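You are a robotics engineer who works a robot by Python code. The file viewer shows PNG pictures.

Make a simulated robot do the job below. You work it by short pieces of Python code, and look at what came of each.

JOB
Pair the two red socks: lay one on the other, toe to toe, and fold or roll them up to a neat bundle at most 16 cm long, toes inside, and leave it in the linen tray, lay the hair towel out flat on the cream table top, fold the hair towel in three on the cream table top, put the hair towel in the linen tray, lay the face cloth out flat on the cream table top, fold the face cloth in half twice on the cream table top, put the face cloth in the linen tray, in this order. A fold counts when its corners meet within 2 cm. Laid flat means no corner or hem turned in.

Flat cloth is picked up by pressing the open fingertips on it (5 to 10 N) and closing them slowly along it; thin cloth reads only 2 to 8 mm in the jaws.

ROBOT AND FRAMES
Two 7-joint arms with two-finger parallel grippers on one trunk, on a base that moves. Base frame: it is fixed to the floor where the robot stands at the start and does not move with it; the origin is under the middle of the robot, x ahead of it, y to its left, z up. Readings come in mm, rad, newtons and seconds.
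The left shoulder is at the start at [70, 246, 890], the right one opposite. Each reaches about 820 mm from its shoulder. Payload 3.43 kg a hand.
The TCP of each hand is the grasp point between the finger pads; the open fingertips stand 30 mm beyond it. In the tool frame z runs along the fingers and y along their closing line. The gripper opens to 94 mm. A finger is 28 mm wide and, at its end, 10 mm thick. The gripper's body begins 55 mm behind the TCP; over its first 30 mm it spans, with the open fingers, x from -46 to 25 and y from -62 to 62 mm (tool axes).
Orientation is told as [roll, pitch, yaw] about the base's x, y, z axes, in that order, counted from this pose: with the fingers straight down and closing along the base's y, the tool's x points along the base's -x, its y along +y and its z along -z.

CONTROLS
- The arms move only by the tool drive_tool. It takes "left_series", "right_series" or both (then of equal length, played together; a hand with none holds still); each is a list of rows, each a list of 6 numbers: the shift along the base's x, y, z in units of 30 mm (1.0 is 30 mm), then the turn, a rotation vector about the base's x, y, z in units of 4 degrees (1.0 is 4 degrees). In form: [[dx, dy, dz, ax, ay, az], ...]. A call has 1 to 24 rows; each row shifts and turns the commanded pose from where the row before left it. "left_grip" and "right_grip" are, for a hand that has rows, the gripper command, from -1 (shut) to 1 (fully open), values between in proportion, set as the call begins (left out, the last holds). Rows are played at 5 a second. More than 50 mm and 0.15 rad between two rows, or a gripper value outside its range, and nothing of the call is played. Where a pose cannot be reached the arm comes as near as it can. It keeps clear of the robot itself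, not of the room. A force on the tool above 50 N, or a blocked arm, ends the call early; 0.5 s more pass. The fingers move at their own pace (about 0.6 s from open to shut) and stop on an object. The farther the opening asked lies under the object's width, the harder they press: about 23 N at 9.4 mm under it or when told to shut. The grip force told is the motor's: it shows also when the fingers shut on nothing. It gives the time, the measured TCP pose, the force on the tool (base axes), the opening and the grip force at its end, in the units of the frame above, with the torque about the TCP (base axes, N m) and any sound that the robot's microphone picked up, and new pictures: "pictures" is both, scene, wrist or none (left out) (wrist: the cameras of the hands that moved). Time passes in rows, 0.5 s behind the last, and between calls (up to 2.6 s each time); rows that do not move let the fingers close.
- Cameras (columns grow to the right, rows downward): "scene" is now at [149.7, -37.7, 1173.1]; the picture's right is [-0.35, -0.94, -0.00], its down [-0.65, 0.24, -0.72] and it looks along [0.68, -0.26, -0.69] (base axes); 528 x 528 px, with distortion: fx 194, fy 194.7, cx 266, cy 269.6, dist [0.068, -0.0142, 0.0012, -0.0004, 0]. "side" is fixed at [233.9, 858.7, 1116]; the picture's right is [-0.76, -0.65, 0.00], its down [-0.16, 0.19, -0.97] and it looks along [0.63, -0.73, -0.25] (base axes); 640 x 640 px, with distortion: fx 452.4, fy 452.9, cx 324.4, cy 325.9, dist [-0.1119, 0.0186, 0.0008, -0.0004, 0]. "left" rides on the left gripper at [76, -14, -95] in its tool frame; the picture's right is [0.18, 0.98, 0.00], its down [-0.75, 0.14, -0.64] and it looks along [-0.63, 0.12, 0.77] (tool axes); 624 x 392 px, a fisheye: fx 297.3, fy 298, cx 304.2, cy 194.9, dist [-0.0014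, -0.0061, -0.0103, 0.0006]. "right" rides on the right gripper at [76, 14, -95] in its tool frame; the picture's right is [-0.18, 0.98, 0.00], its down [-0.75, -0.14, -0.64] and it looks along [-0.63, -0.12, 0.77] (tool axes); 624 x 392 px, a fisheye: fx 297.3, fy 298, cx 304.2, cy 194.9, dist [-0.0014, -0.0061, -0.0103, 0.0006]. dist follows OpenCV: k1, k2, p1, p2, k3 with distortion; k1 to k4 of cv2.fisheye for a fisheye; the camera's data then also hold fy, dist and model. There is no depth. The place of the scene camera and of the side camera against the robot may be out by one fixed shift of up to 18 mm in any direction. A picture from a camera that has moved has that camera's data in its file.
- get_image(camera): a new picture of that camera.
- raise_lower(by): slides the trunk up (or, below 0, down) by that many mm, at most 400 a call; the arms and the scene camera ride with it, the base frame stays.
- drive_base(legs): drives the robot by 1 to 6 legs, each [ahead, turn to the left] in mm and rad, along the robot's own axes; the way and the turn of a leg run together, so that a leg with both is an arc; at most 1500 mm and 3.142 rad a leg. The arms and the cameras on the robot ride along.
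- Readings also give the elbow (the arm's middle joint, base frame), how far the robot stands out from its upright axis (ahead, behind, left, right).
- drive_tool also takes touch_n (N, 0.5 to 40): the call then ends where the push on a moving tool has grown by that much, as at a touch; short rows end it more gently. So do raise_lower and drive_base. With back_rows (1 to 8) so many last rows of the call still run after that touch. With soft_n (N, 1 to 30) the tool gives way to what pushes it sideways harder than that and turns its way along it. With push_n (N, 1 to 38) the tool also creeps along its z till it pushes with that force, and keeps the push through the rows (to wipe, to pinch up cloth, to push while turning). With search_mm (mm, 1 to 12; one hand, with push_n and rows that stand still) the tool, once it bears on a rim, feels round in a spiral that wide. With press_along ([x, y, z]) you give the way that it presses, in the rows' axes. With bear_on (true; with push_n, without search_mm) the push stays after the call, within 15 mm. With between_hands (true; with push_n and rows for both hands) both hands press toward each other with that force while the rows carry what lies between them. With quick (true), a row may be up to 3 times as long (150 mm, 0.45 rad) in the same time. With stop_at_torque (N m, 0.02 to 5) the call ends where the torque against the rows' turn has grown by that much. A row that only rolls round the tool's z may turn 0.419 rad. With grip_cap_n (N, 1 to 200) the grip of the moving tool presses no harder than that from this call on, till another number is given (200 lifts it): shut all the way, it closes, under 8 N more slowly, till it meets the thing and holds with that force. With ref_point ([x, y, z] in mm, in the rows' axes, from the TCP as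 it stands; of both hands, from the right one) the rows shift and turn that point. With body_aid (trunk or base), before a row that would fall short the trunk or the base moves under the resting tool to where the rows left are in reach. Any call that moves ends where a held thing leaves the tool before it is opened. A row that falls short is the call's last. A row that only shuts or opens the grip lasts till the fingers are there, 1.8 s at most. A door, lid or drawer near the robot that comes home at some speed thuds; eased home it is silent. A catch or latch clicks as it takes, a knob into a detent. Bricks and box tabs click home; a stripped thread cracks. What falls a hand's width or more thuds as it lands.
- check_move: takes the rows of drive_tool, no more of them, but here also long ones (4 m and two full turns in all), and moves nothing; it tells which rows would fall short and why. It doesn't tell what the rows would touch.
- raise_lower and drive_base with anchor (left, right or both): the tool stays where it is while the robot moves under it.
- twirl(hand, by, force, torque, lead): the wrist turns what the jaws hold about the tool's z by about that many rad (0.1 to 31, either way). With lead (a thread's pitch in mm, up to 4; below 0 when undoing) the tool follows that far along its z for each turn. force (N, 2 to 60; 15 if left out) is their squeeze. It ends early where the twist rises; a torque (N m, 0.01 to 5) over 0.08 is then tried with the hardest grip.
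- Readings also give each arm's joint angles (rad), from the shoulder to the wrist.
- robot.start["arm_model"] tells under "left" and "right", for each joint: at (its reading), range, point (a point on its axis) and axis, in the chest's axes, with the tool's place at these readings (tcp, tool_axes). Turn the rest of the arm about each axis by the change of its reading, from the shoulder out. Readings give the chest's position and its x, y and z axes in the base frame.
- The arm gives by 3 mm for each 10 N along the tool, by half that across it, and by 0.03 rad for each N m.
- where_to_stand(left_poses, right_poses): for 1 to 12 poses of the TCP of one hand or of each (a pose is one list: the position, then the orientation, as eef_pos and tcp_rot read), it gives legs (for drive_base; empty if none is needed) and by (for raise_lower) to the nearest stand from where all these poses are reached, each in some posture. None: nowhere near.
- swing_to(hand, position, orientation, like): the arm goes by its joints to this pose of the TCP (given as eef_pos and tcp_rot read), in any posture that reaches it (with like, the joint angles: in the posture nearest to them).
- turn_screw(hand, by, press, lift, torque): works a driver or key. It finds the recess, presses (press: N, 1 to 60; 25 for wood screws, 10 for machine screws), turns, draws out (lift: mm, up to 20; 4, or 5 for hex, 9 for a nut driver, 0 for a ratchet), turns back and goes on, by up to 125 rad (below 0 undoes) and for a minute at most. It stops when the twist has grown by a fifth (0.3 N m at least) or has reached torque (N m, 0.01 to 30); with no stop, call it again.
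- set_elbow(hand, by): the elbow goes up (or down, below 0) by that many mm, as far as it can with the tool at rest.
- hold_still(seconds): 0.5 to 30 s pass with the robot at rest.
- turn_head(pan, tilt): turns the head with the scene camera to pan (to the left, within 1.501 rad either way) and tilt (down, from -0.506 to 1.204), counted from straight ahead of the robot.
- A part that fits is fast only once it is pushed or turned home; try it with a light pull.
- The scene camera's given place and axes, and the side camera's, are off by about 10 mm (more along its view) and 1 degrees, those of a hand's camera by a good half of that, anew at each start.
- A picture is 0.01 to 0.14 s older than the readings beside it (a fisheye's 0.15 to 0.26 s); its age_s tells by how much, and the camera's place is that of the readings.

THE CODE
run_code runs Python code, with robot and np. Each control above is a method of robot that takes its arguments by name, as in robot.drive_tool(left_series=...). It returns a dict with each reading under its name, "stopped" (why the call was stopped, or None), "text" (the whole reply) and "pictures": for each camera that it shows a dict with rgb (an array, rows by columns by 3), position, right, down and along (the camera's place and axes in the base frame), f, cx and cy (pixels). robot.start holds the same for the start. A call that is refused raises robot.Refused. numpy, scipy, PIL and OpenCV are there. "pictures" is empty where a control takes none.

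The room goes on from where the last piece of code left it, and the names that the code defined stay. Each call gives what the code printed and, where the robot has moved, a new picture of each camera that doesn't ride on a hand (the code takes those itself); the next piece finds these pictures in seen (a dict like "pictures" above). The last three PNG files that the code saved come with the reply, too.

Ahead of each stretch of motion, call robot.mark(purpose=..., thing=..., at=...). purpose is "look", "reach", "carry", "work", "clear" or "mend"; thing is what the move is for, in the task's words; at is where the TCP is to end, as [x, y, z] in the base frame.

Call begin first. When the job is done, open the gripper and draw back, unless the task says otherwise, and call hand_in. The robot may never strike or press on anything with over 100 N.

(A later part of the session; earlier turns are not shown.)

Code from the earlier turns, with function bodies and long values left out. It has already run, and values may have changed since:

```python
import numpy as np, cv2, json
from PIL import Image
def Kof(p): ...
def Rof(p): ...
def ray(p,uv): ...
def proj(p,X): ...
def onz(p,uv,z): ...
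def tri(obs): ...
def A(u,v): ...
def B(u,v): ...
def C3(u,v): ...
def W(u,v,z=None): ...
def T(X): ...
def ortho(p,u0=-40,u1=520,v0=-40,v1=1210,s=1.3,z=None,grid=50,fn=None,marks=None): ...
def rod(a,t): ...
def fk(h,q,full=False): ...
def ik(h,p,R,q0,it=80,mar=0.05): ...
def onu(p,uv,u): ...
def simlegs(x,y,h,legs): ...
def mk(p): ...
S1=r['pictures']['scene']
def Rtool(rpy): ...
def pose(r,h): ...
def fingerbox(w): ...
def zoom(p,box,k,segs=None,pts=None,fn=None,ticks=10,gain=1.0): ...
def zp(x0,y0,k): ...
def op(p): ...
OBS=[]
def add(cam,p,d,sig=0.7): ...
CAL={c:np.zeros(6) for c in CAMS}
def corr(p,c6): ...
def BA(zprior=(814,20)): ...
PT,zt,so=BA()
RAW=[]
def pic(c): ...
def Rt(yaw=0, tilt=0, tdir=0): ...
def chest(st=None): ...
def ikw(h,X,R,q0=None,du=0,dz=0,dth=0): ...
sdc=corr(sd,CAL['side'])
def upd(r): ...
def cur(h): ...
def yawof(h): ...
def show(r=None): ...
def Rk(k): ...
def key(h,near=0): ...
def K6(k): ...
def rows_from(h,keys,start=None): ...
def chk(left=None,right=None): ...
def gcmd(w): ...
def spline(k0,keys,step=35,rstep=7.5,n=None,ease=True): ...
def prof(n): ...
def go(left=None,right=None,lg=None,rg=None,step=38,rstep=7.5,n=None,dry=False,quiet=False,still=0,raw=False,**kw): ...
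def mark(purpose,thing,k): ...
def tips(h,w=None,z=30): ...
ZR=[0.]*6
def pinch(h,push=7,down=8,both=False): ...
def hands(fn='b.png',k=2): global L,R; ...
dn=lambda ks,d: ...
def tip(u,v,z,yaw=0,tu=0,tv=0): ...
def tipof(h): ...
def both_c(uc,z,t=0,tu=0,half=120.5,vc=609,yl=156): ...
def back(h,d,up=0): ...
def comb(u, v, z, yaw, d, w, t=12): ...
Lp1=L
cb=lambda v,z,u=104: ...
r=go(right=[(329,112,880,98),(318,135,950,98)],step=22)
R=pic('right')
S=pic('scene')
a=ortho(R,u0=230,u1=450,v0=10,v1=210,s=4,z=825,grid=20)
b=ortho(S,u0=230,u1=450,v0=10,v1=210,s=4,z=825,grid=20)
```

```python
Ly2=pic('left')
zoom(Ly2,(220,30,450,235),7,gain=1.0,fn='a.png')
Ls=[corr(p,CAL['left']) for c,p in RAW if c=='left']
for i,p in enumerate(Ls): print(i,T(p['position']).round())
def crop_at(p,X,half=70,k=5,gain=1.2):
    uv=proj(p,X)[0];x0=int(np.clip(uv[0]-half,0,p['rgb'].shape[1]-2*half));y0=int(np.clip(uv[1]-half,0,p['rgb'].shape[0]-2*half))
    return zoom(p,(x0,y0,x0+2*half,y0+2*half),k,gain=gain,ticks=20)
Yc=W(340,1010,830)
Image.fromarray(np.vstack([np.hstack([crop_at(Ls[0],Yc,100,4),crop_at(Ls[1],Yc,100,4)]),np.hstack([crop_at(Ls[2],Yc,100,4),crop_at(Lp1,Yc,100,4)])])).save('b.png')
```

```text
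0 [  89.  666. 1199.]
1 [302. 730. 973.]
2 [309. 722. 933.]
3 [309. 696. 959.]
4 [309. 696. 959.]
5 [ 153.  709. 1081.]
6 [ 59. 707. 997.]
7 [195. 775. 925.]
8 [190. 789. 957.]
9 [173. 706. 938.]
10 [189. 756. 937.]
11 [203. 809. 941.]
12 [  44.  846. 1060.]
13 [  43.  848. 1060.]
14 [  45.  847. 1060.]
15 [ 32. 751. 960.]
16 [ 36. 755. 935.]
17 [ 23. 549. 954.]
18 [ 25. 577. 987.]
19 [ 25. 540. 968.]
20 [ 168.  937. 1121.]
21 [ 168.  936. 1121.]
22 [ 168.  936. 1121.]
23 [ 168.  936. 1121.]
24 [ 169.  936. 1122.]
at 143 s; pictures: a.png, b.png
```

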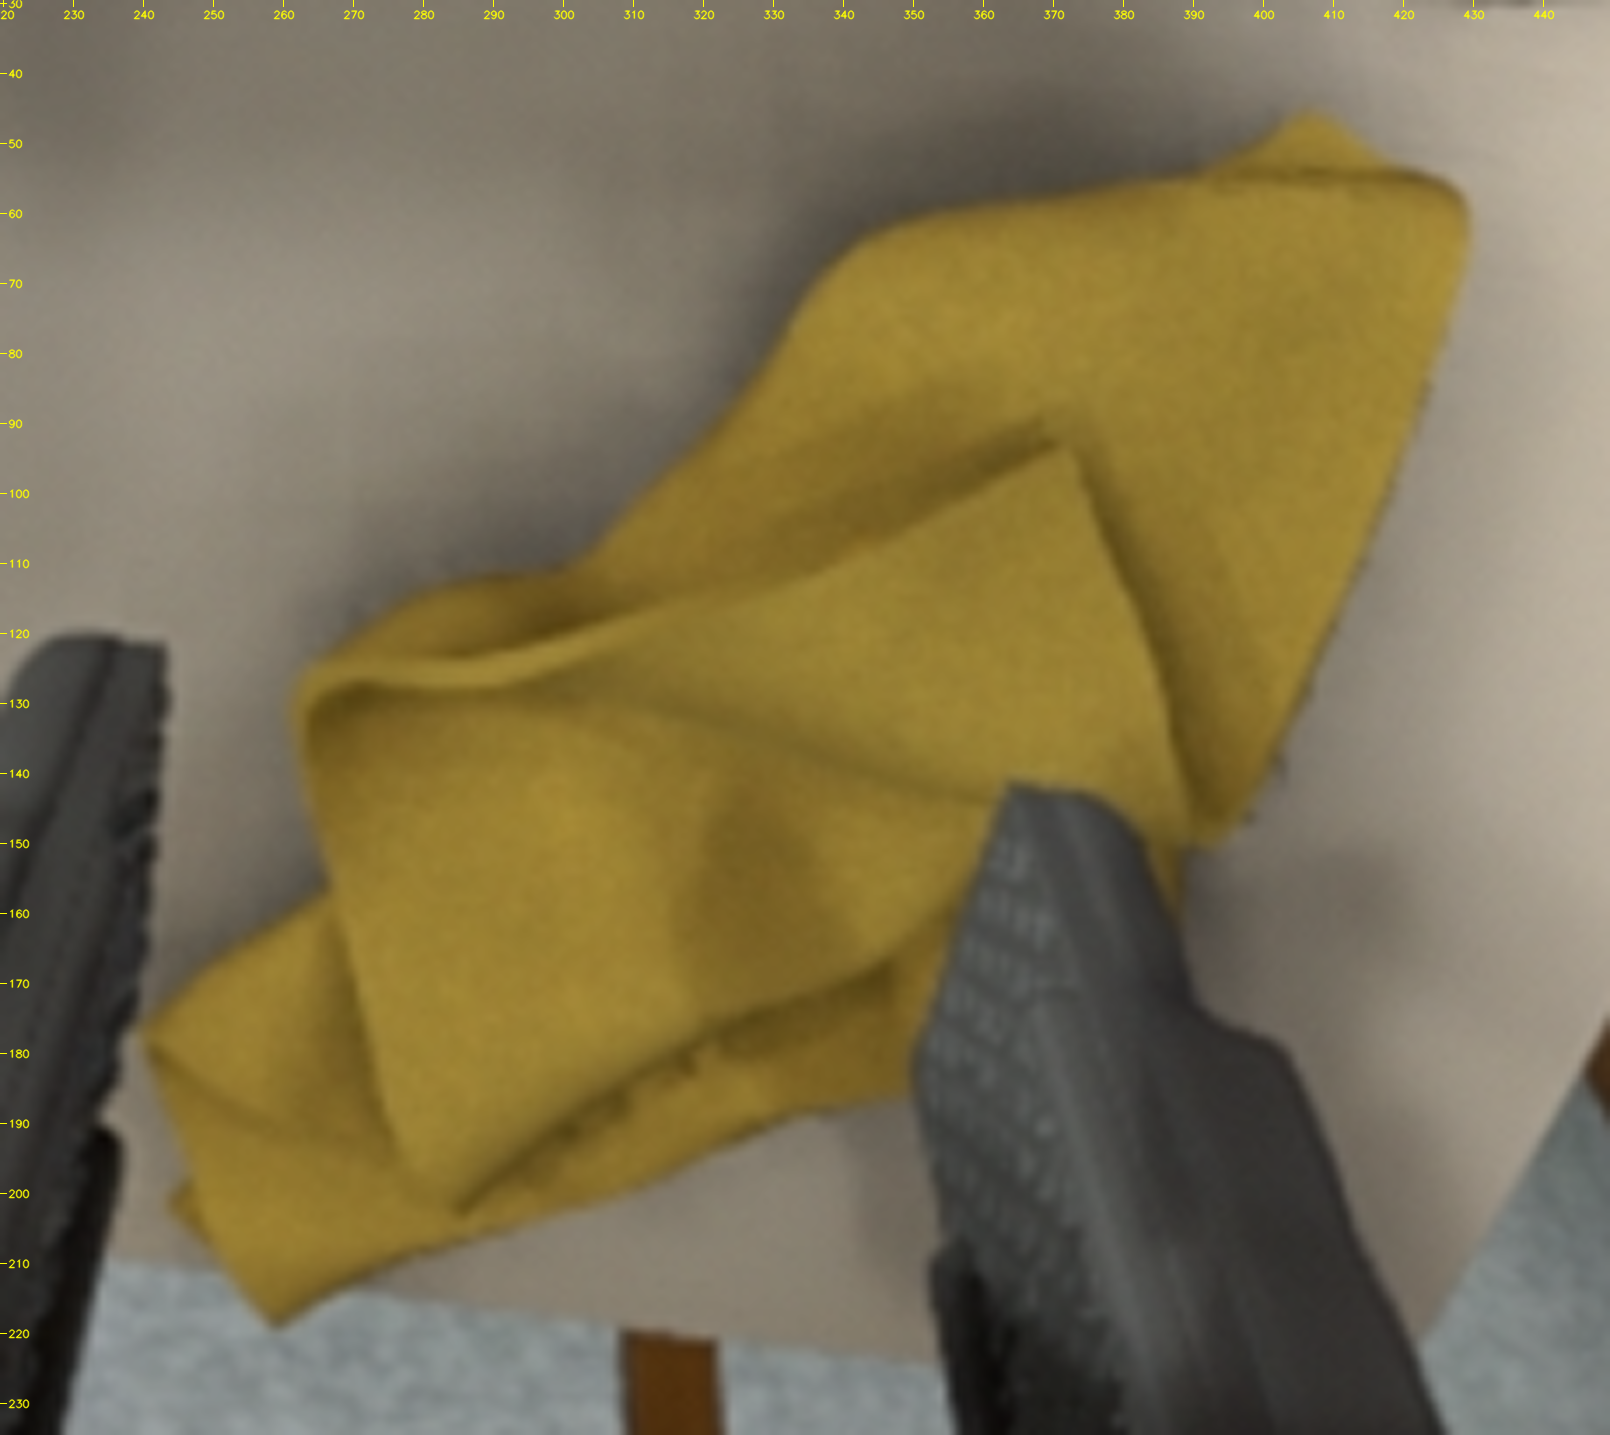

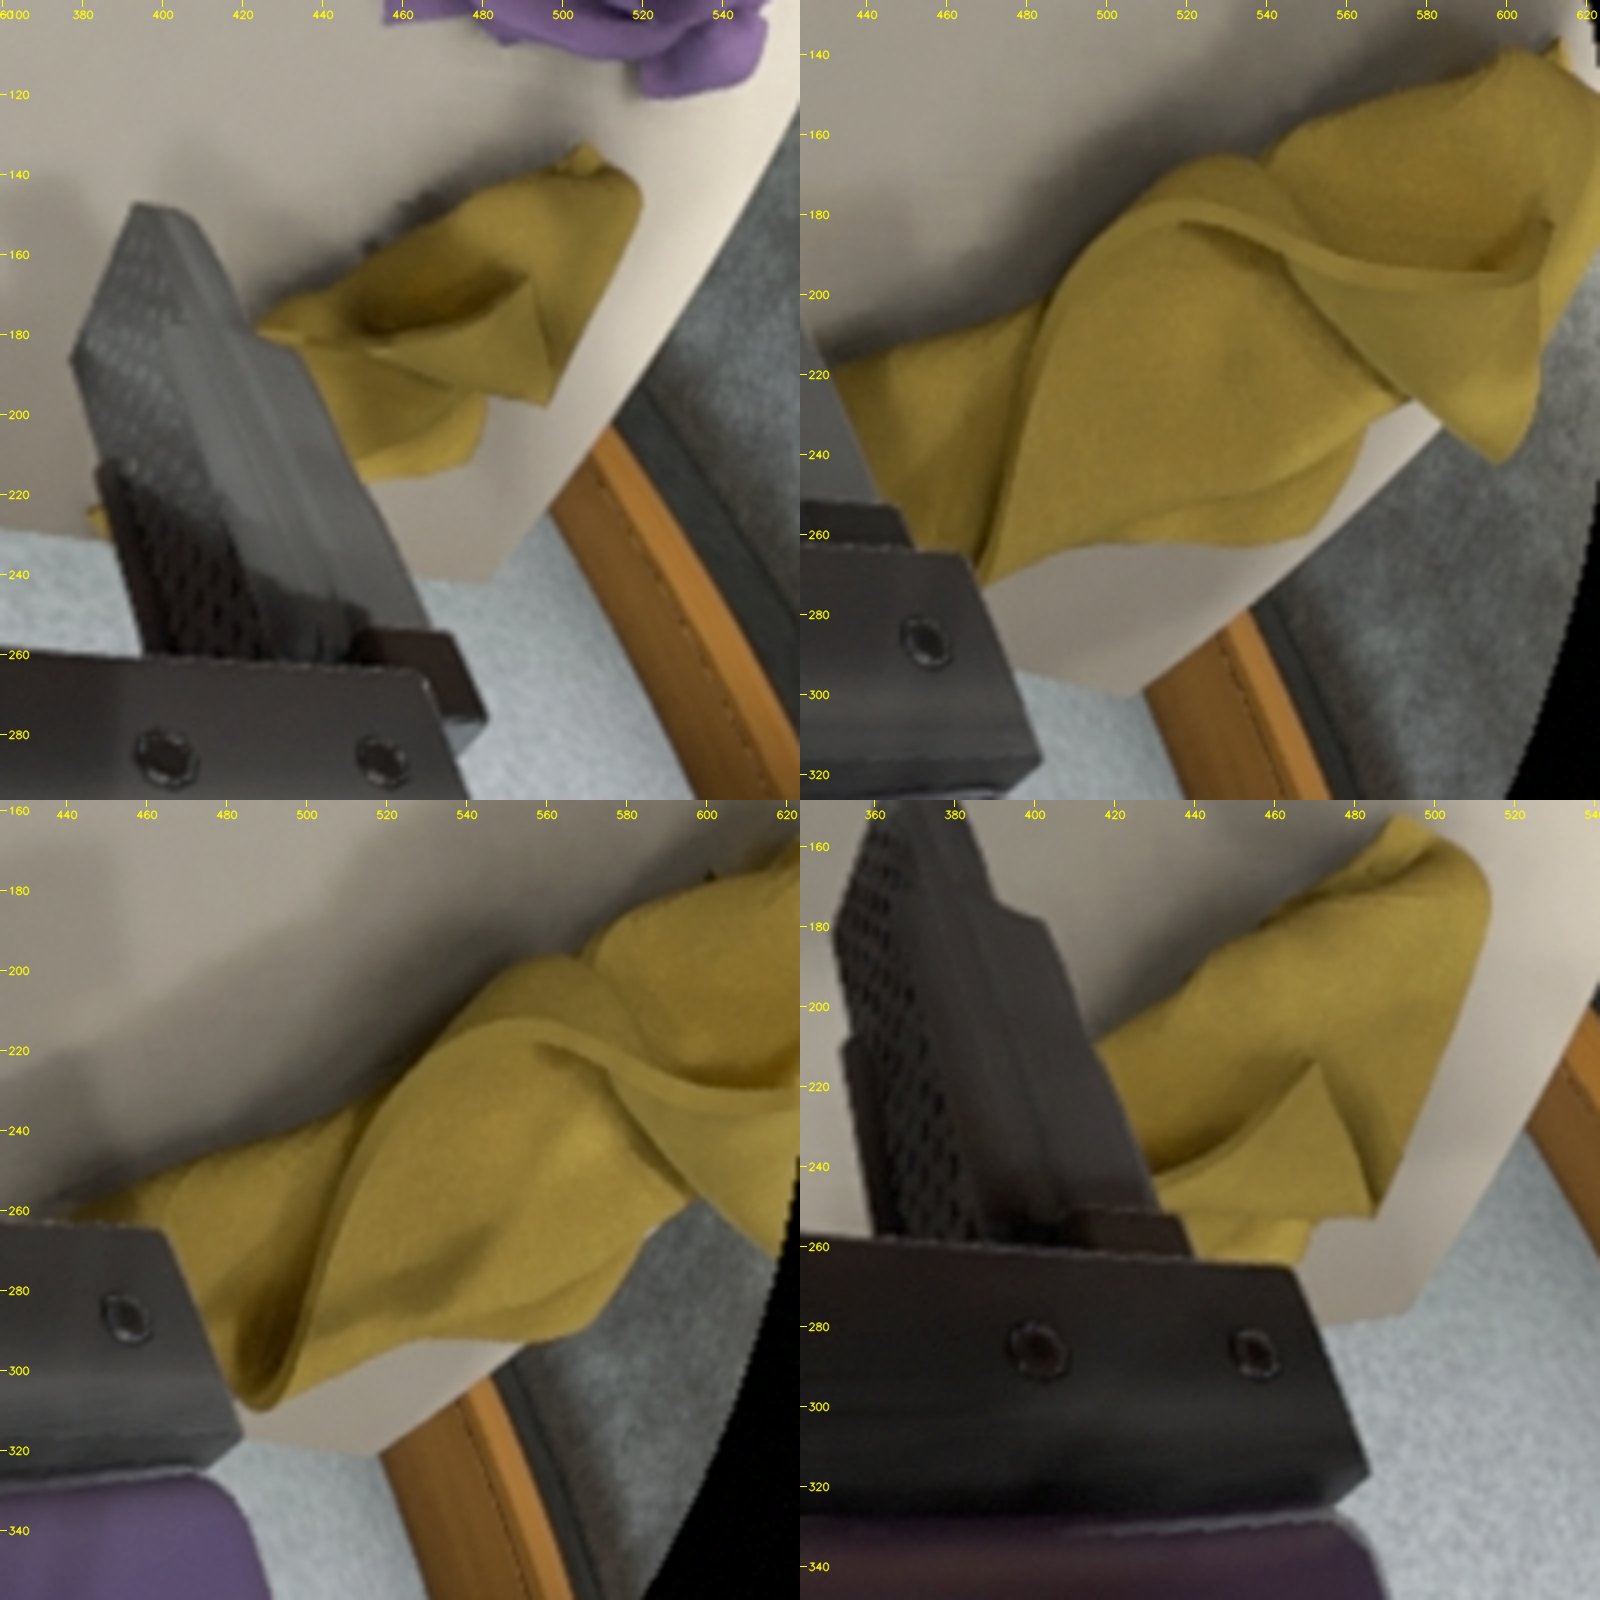

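```python
pts={'A':[(Ly2,(372,93.5)),(Ls[0],(491.5,165.5)),(Lp1,(470,213.5)),(Ls[1],(611,181))],
'P':[(Ls[0],(496.5,198)),(Ls[1],(598,242)),(Lp1,(485.5,253)),(sdc,(159,309.5))],
'Q':[(Ly2,(262,128)),(Ls[0],(424,178.5)),(Ls[1],(520,176))],
'R':[(Ly2,(281,203)),(Ls[1],(469,272)),(Ls[2],(488,310))],
'N':[(Ly2,(407,46)),(Ls[0],(506,133)),(Lp1,(492,152))],
'M':[(Ly2,(429,58)),(Ls[0],(520,145)),(Lp1,(513,170))],
'E':[(Ly2,(259,219)),(corr(S1,CAL['scene']),(205,212))],
'G':[(Ly2,(240,178)),(Ls[1],(424,222))],}
for k,o in pts.items():
    X,e=tri(o);print(k,T(X).round(),np.round(e,1))
ortho(Ly2,u0=170,u1=500,v0=860,v1=1160,s=3.5,z=835,grid=50,fn='a.png')
Pc=W(110,1020,830)
zoom(Lp1,(370,0,580,150),7,gain=1.4,fn='b.png')
Image.fromarray(np.vstack([np.hstack([crop_at(Ls[0],Pc,80,5,1.4),crop_at(Ls[5],Pc,80,5,1.6)]),np.hstack([crop_at(Ls[11],Pc,100,4,1.6),crop_at(Ls[18],Pc,80,5,1.6)])])).save('c.png')
```

```text
A [ 255. 1019.  849.] [3.9 1.3 4.  1. ]
P [ 302. 1048.  871.] [1.9 0.3 3.7 0.7]
Q [321. 920. 829.] [2.7 1.6 1.1]
R [415. 956. 841.] [1.6 2.9 1.2]
N [ 205. 1056.  804.] [2.8 0.9 2.9]
M [ 207. 1069.  838.] [4.  1.2 4.1]
E [484. 931. 807.] [1.  0.4]
G [407. 899. 811.] [2.7 4.3]
at 143 s; pictures: a.png, b.png, c.png
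```

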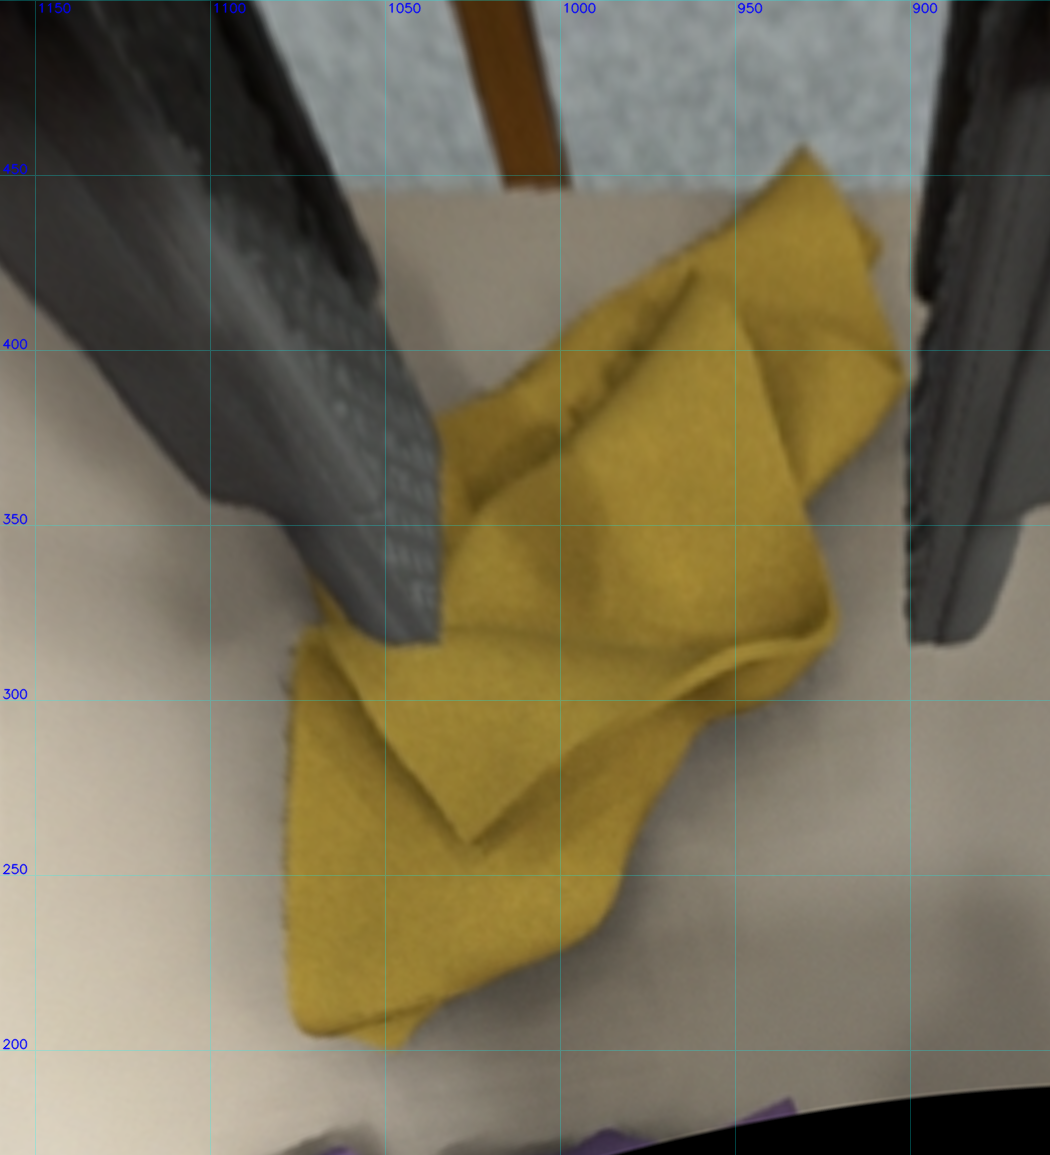

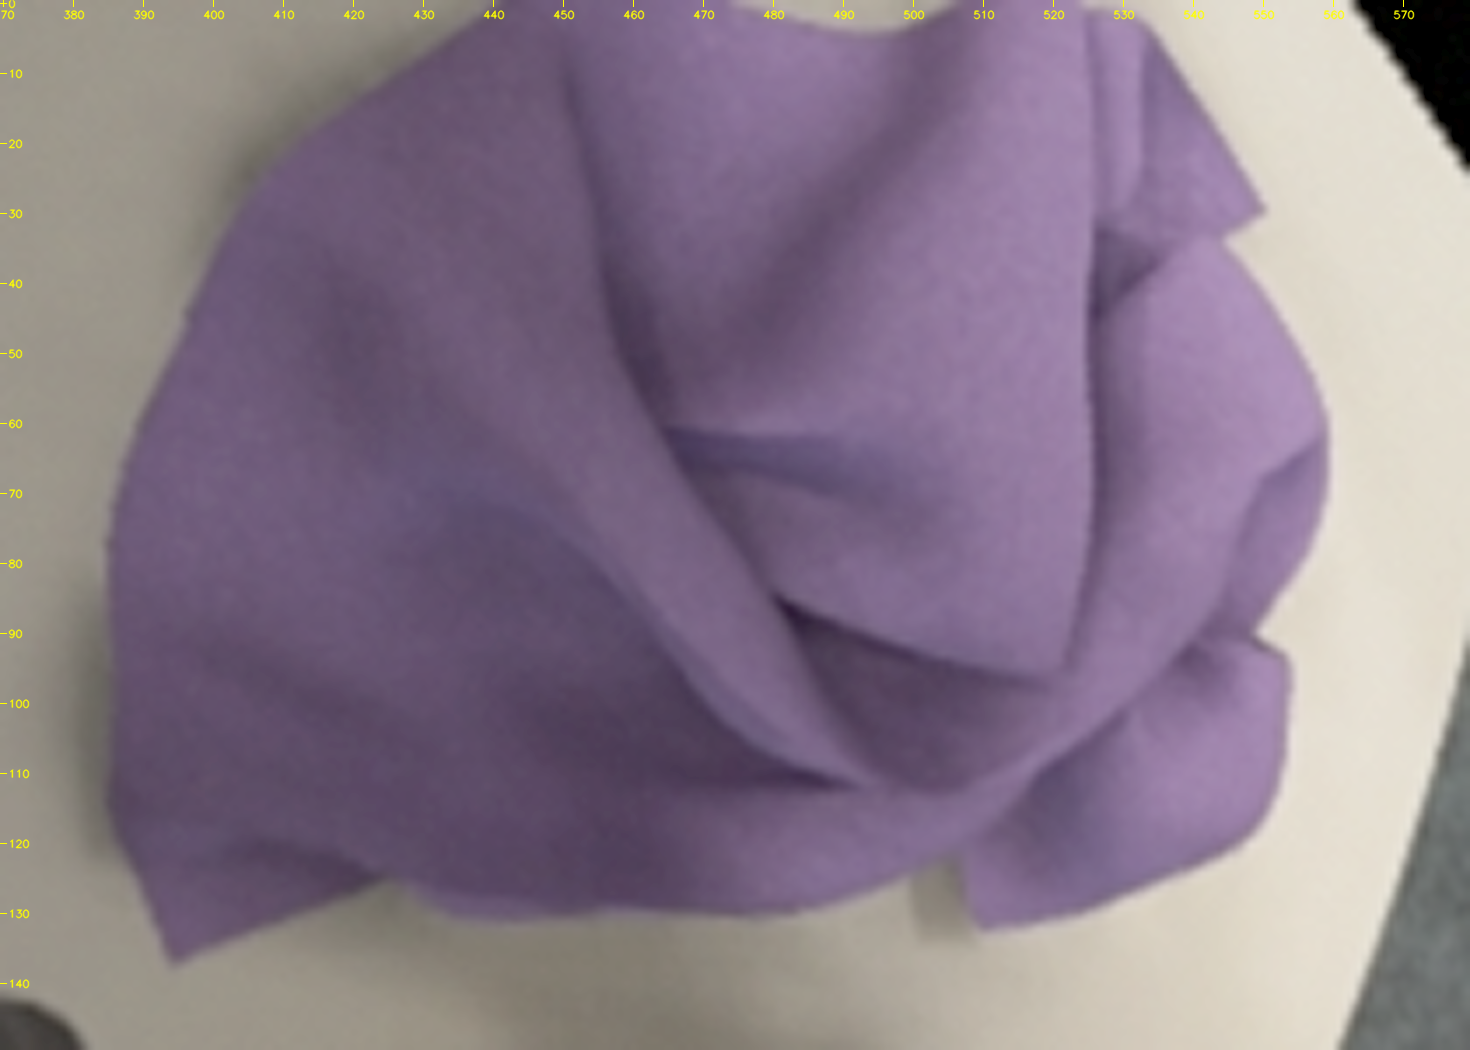

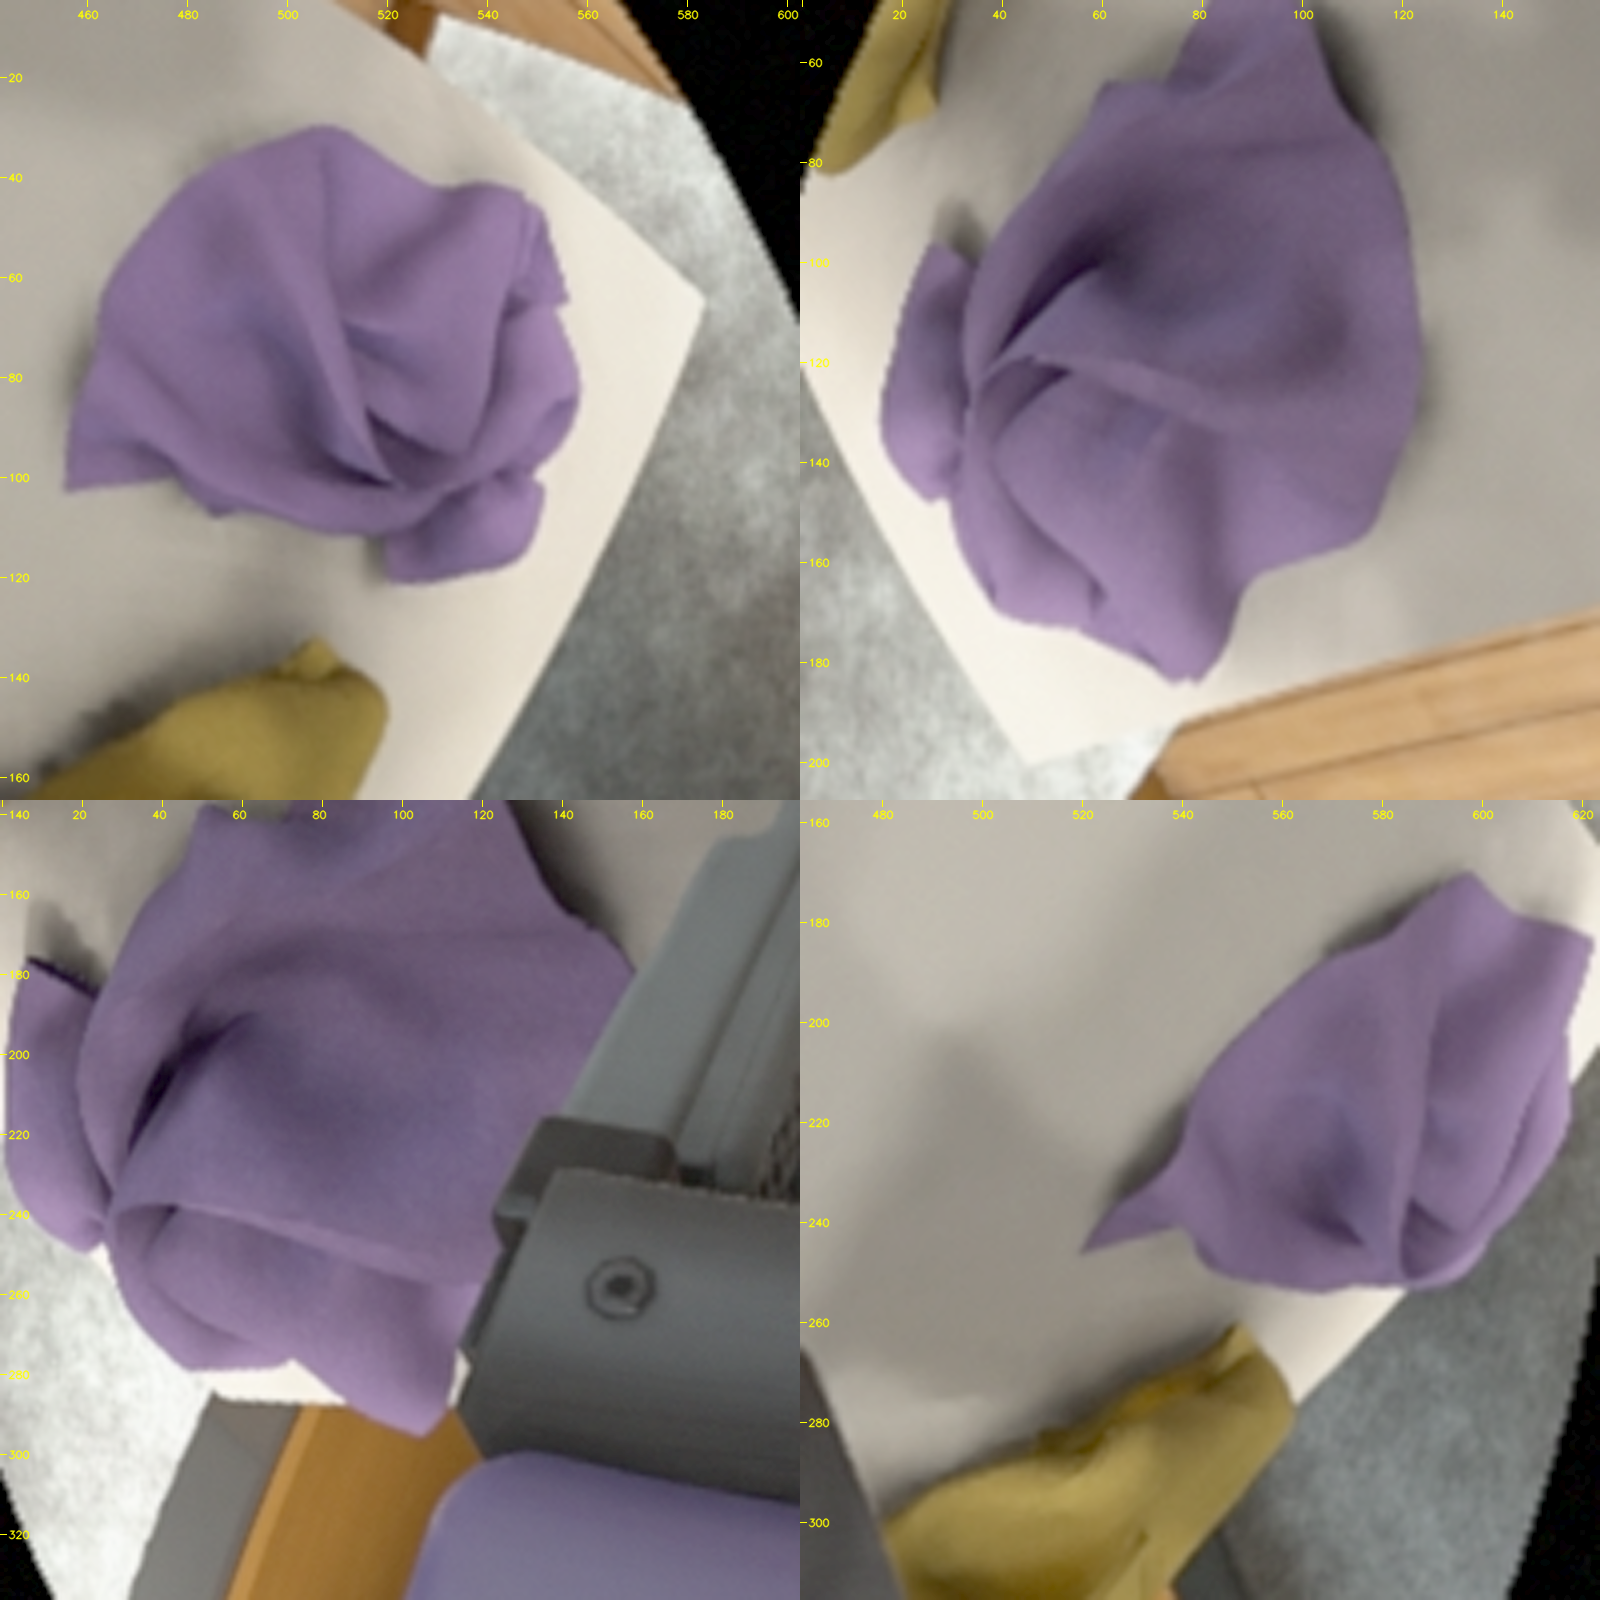

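```python
RL=[p for c,p in RAW if c=='left'];RR=[p for c,p in RAW if c=='right'];RS=[p for c,p in RAW if c=='scene']
def tile(items,half=12,k=6,cols=10):
    ims=[]
    for lab,p,uv in items:
        M=np.array([[k,0,half*k-k*uv[0]],[0,k,half*k-k*uv[1]]],float)
        im=cv2.warpAffine(p['rgb'],M,(2*half*k,2*half*k),flags=cv2.INTER_CUBIC);im=(255*(im/255.)**(1/1.4)).astype(np.uint8)
        c=half*k;cv2.line(im,(c-4,c),(c+4,c),(0,255,0),1);cv2.line(im,(c,c-4),(c,c+4),(0,255,0),1);cv2.putText(im,lab,(2,12),0,.42,(0,0,255),1);ims.append(im)
    while len(ims)%cols: ims.append(np.zeros_like(ims[0]))
    return np.vstack([np.hstack(ims[i:i+cols]) for i in range(0,len(ims),cols)])
def refine(p,uv,w=5):
    g=cv2.cvtColor(p['rgb'],cv2.COLOR_RGB2GRAY).astype(np.float32)
    c=np.array([[uv]],np.float32);cv2.cornerSubPix(g,c,(w,w),(-1,-1),(3,50,1e-3));return c[0,0].astype(float)
items=[];CAND=[]
for n in ('x_pc','tBL'):
    for i in (1,2,3,5,7,8,9,10,11,12,15,16,17,18,19,24):
        uv=proj(Ls[i],PT[n])[0]
        if 12<uv[0]<612 and 8<uv[1]<260:
            u2=refine(RL[i],uv,6);CAND.append((n,i,u2));items.append((f'{n} {i}',RL[i],u2));print(n,i,(u2-uv).round(1),end='; ')
Image.fromarray(tile(items)).save('a.png')
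```

```text
x_pc 1 [-0.  0.]; x_pc 5 [-1.4  1.6]; x_pc 10 [-1.2  0.7]; x_pc 11 [-0.  0.]; x_pc 12 [-0.6  2.7]; x_pc 15 [-1.1 -1.2]; x_pc 16 [0.5 1.6]; x_pc 17 [-1.3 -1.6]; x_pc 18 [-3.3 -5.6]; tBL 24 [-0. -0.];
at 143 s; pictures: a.png
```

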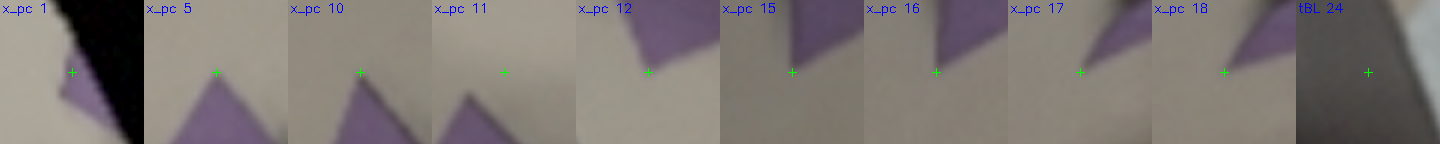

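```python
for n,i,uv in CAND:
    if n=='x_pc':
        uv=uv.copy()
        if i==1: uv+=(-2,4)
        if i==11: uv+=(-6,3.5)
        OBS.append(('left',RL[i],n,uv,1.3))
RAWL={id(Ly2):RL[24]}
for k in ('A','N'):
    for (p,uv),raw in zip(pts[k],(RL[24],RL[0],RL[12],RL[1])): OBS.append(('left',raw,'x_y'+k,np.array(uv,float),1.3))
OBS.append(('left',RL[1],'fCi',np.array((371.0,83.0)),1.3));OBS.append(('left',RL[1],'fCo',np.array((341.0,182.8)),1.3))
OBS.append(('left',RL[5],'nCi',np.array((215.5,10.5)),1.3));OBS.append(('left',RL[5],'nCo',np.array((212.5,88.5)),1.3))
OBS.append(('left',RL[7],'nCi',np.array((144.2,91.5)),1.3));OBS.append(('left',RL[7],'nCo',np.array((161.0,225.5)),1.3))
OBS.append(('right',RR[0],'fA',np.array((365.5,75.0)),1.3))
OBS.append(('right',RR[4],'nA',np.array((196.5,98.0)),1.3));OBS.append(('right',RR[4],'nB',np.array((212.5,135.5)),1.3))
OBS.append(('right',RR[6],'nA',np.array((124.0,174.0)),1.3));OBS.append(('right',RR[6],'nB',np.array((165.0,237.5)),1.3))
CAL0={k:v.copy() for k,v in CAL.items()}
PT,zt,so=BA((800.5,1))
for n in PT: print(n,T(PT[n]).round(1),end=';')
print();print([(o[0][0],o[2],np.round(so.fun[2*i:2*i+2]*o[4],1).tolist()) for i,o in enumerate(OBS) if i>=48])
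```

```text
scene [2.01 0.78 6.95 0.23 0.41 0.25]
side [-7.39  0.47 13.3  -0.31  0.   -0.04]
left [ 0.13 -0.23 -8.31 -0.07  0.73  0.37]
right [ 8.03 -3.56 -0.95  0.27  0.03  0.25]
zt 799.9640955050417 rms 0.9347394032076154 max 6.069862108879453
fA [303.6 423.3 802.4];fB [267.9 452.  802.9];fCi [331.  792.7 803.1];fCo [405.  816.  802.9];nA [163.6 416.1 801.9];nB [198.1 443.3 802.8];nCi [153.6 785.8 805. ];nCo [ 78.9 812.8 802.6];tBL [ 478.6 1193.6  800. ];tFL [  -1.3 1192.2  800. ];tFR [-4.0e-01  2.4e+00  8.0e+02];x_pc [187.2 933.1 799.4];x_tBL [452.7 360.  849.7];x_tFL [ 44.5 359.3 846.8];x_tFR [ 45.9  27.6 849.1];x_yA [ 253.7 1019.9  851.3];x_yN [ 204.  1056.8  808.1];x_yc [ 299.7 1056.2  871. ];
[('l', 'x_pc', [0.8, -0.4]), ('l', 'x_pc', [-0.8, -0.7]), ('l', 'x_pc', [-0.3, 0.6]), ('l', 'x_pc', [3.2, -1.9]), ('l', 'x_pc', [2.0, -2.6]), ('l', 'x_pc', [0.8, 0.7]), ('l', 'x_pc', [-0.9, -2.3]), ('l', 'x_pc', [0.0, 0.7]), ('l', 'x_pc', [2.1, 4.8]), ('l', 'x_yA', [-2.9, -0.8]), ('l', 'x_yA', [-0.6, 0.8]), ('l', 'x_yA', [3.5, -2.7]), ('l', 'x_yA', [-0.1, 2.0]), ('l', 'x_yN', [-2.3, 0.3]), ('l', 'x_yN', [-0.0, 0.9]), ('l', 'x_yN', [2.6, -1.2]), ('l', 'fCi', [0.1, -0.0]), ('l', 'fCo', [-0.4, -0.2]), ('l', 'nCi', [-0.0, -0.3]), ('l', 'nCo', [-0.2, -0.4]), ('l', 'nCi', [-0.5, 0.0]), ('l', 'nCo', [0.3, 0.5]), ('r', 'fA', [0.6, 0.4]), ('r', 'nA', [-0.3, -1.0]), ('r', 'nB', [-1.0, -1.6]), ('r', 'nA', [-0.1, 0.3]), ('r', 'nB', [-0.3, 0.3])]
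at 143 s; pictures: none, as the robot has not moved
```

```python
OBS=[o for o in OBS if not (o[1] is RL[12] or o[1] is RL[18] or o[1] is RL[11])]
PT,zt,so=BA((800.5,1));print(T(PT['x_yA']),T(PT['x_yc']))
def pic(c):
    if c in('left','right'): robot.get_image(camera=c)
    p=robot.get_image(camera=c)['pictures'][c];RAW.append((c,p));return corr(p,CAL[c])
ad=np.array([0.62,0.785]);tl=48
pre=tip(272-ad[0]*48,1000-ad[1]*48,885,-38,*(tl*ad))
print(pre)
r=go(left=[(225,925,975,-20,12,15),pre],dry=True)
if 'every row' in r['text']:
    mark('reach','hair towel',tip(275,1005,850,-38,*(tl*ad)))
    r=go(left=[(225,925,975,-20,12,15),pre],lg=44,step=25)
    L=pic('left');Image.fromarray(L['rgb'][:300]).resize((1872,900),Image.LANCZOS).save('b.png')
    D=pic('side');zoom(D,(110,270,270,390),8,fn='c.png')
```

```text
scene [1.84 0.64 7.12 0.21 0.44 0.25]
side [-7.94  0.5  13.81 -0.31  0.04 -0.04]
left [ 0.05 -0.03 -7.87 -0.01  0.71  0.38]
right [ 8.06 -3.56 -0.97  0.27  0.01  0.25]
zt 799.9286541361785 rms 0.8002365354653208 max 6.075558931957273
[ 253.24359903 1022.96936881  848.62302263] [ 300.15997448 1056.40685896  870.22293531]
[228.41856744 944.82028297 905.06808177 -38.          29.76
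  37.68      ]
11 rows: every row is in reach
L uvz [228.4 943.6 905.6] yaw,tilt,dir [-38.3  48.   51.3] w 44.7 gf 0.0 F [0.6, -0.4, 0.1] q [ 2.11  0.45  0.26  1.96 -1.87 -1.24  1.4 ] elb [  26.  950. 1326.]
R uvz [318.1 133.9 950.7] yaw,tilt,dir [97.8  0.1  7.8] w 78.2 gf 0.0 F [0.4, -0.8, 0.9] q [1.19 0.88 2.02 1.01 0.68 1.9  0.9 ] elb [ -15.  137. 1150.]
stopped: None clock 145.7
left joints allow a turn about the tool's z of: [4.712, -1.745]
at 146 s; pictures: scene, side, b.png, c.png
```

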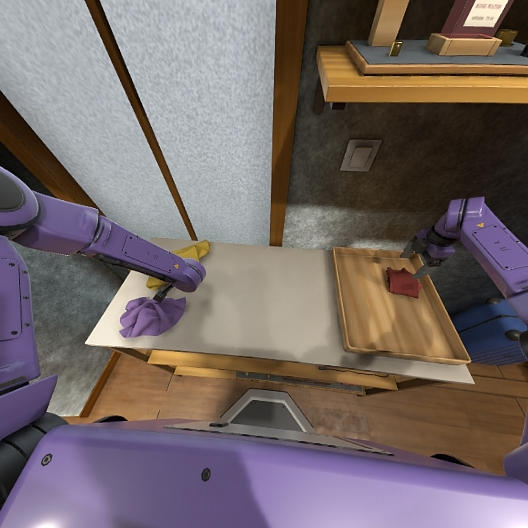

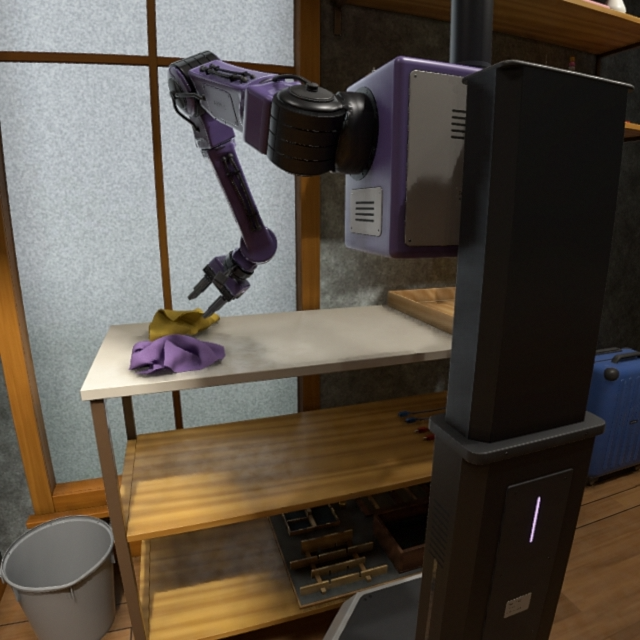

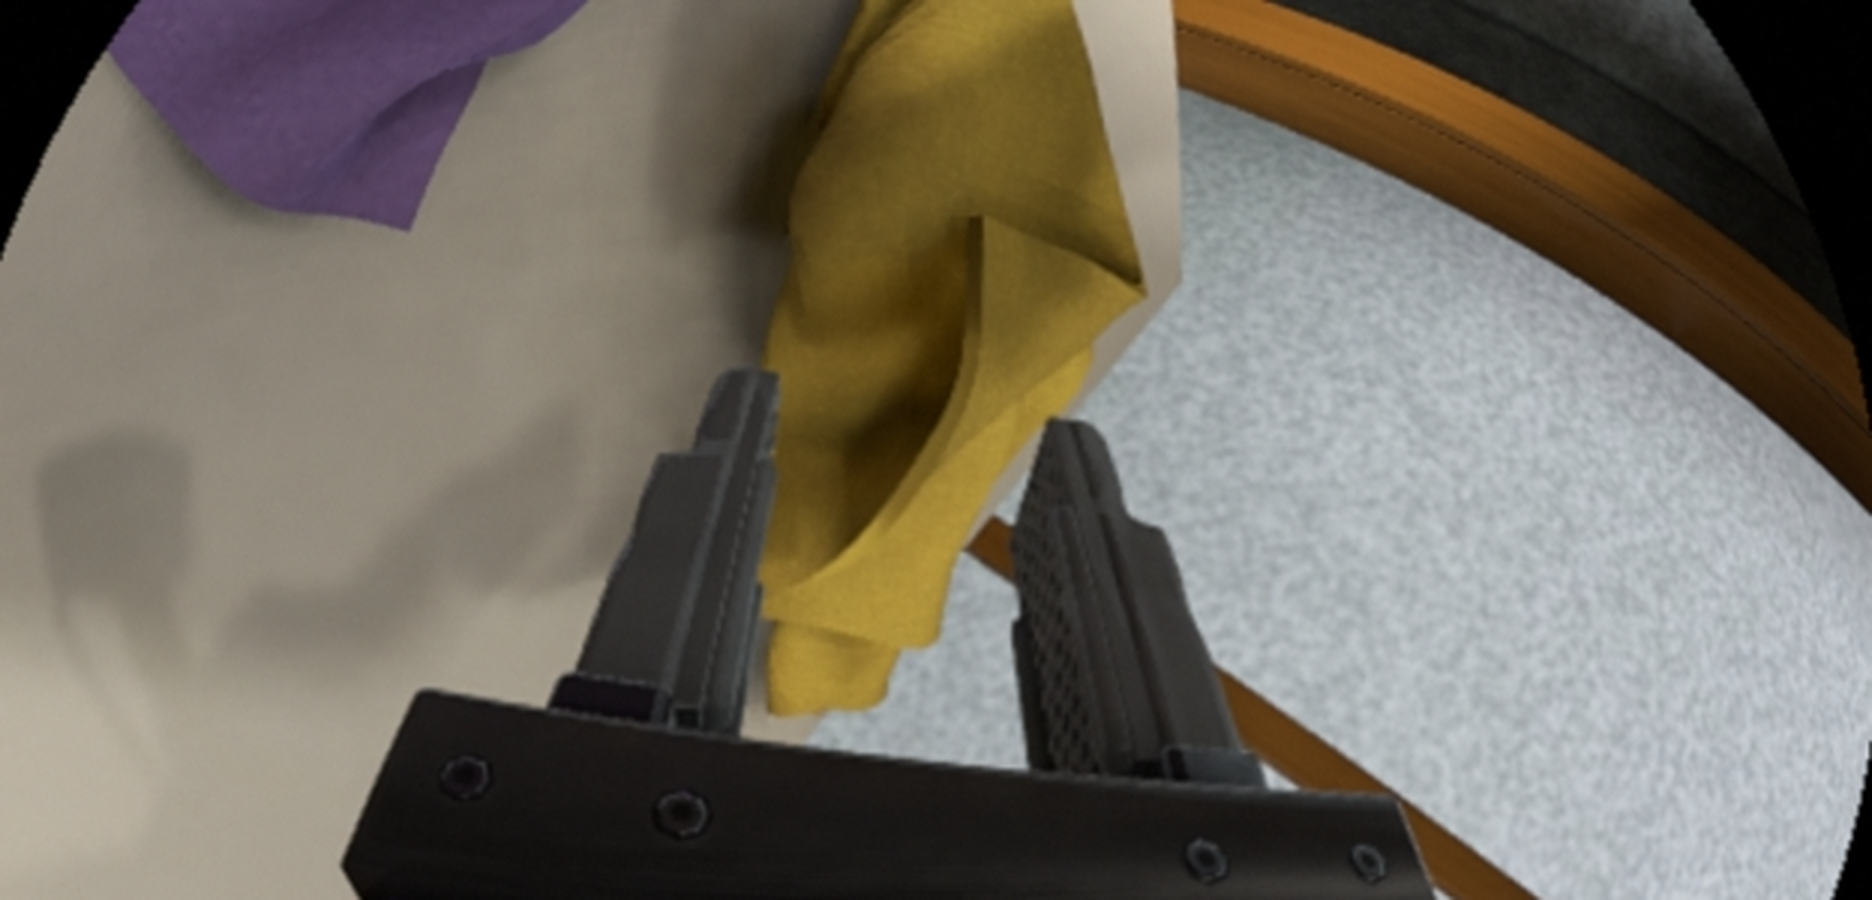

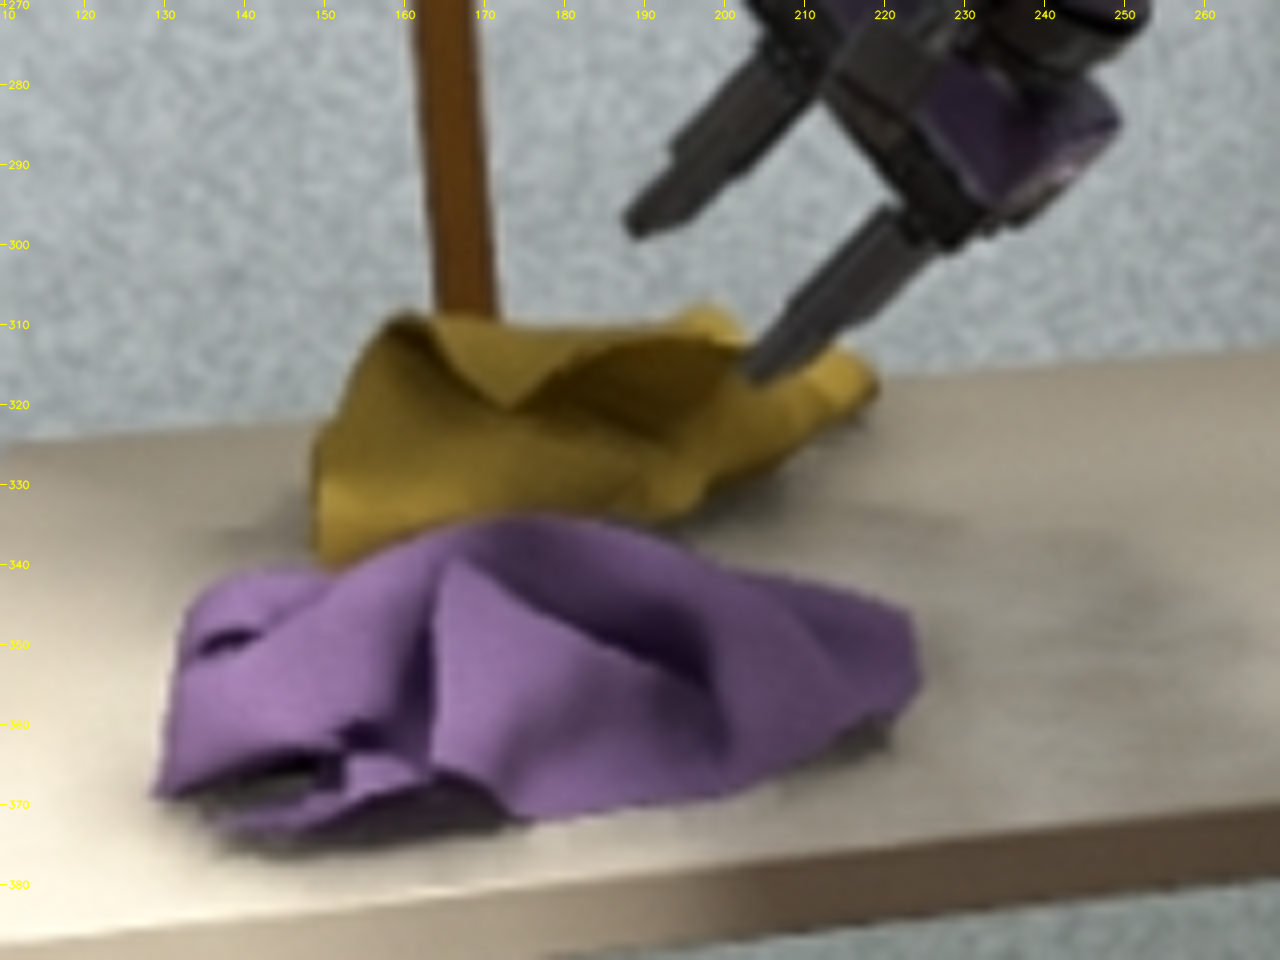

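```python
Ly2=corr(RL[24],CAL['left'])
XA,e=tri([(L,(326.5,71.6)),(Ly2,(372,93.3)),(D,(172.8,320.3))]);print('A',T(XA).round(1),e)
def curve_match(p1,uv1,p2,curve2):
    c=np.array(curve2,float);s=np.linspace(0,len(c)-1,200);cc=np.c_[np.interp(s,range(len(c)),c[:,0]),np.interp(s,range(len(c)),c[:,1])]
    best=min(((tri([(p1,uv1),(p2,x)])) for x in cc),key=lambda t:sum(t[1]));return best
for uv in ((322,90),(321,110),(317,128),(308,147),(295,168)):
    X,e=curve_match(L,uv,Ly2,[(372,93.3),(357,101),(337,111),(320,114.5),(300,119.5),(285,123),(268,124)]);print(uv,T(X).round(),np.round(e,1))
X,e=tri([(L,(381,97.5)),(D,(159.5,309))]);print('P',T(X).round(),e)
X,e=curve_match(L,(265,70),Ly2,[(400,55),(370,58),(348,61),(335,72),(325,88),(302,110)]);print('lower rim',T(X).round(),e)
```

```text
A [ 252.4 1022.1  853.8] [1.4735315791478611, 0.5361021634971191, 0.2817670917120277]
(322, 90) [ 260. 1013.  856.] [0.1 0.1]
(321, 110) [ 266. 1002.  862.] [0.2 0.1]
(317, 128) [273. 992. 865.] [0.2 0.1]
(308, 147) [279. 980. 865.] [0.1 0.1]
(295, 168) [287. 964. 863.] [0.1 0.1]
P [ 296. 1051.  875.] [1.5566909019649677, 0.4978709843650419]
lower rim [233. 994. 832.] [0.05259669512842855, 0.036357230607123855]
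at 146 s; pictures: none, as the robot has not moved
```

```python
ad=np.array([0.82,0.57]);tl=55;h0=np.array([261.5,1008.5])
gk=lambda d,z:tip(*(h0+ad*d),z,-55,*(tl*ad))
pa=[gk(-14,867),gk(5,861),gk(26,861)]
r=go(left=pa,dry=True)
if 'every row' in r['text']:
    r=go(left=pa,lg=40,step=9,rstep=4)
    L=pic('left');Image.fromarray(L['rgb'][:300]).resize((1872,900),Image.LANCZOS).save('b.png')
    D=pic('side');zoom(D,(110,270,270,390),8,fn='c.png')
```

```text
6 rows: every row is in reach
L uvz [ 263.  1009.1  878.5] yaw,tilt,dir [-54.9  54.9  35. ] w 40.3 gf 0.0 F [-0.2, 0.3, 0.2] q [ 2.03  0.55  0.11  1.84 -2.46 -1.08  1.42] elb [  19.  985. 1299.]
R uvz [318.1 133.7 950.7] yaw,tilt,dir [97.8  0.1  7.8] w 78.2 gf 0.0 F [0.1, 0.4, 1.0] q [1.19 0.88 2.02 1.01 0.68 1.9  0.9 ] elb [ -15.  137. 1150.]
stopped: None clock 148.8
left joints allow a turn about the tool's z of: [2.618, -2.094]
at 149 s; pictures: scene, side, b.png, c.png
```

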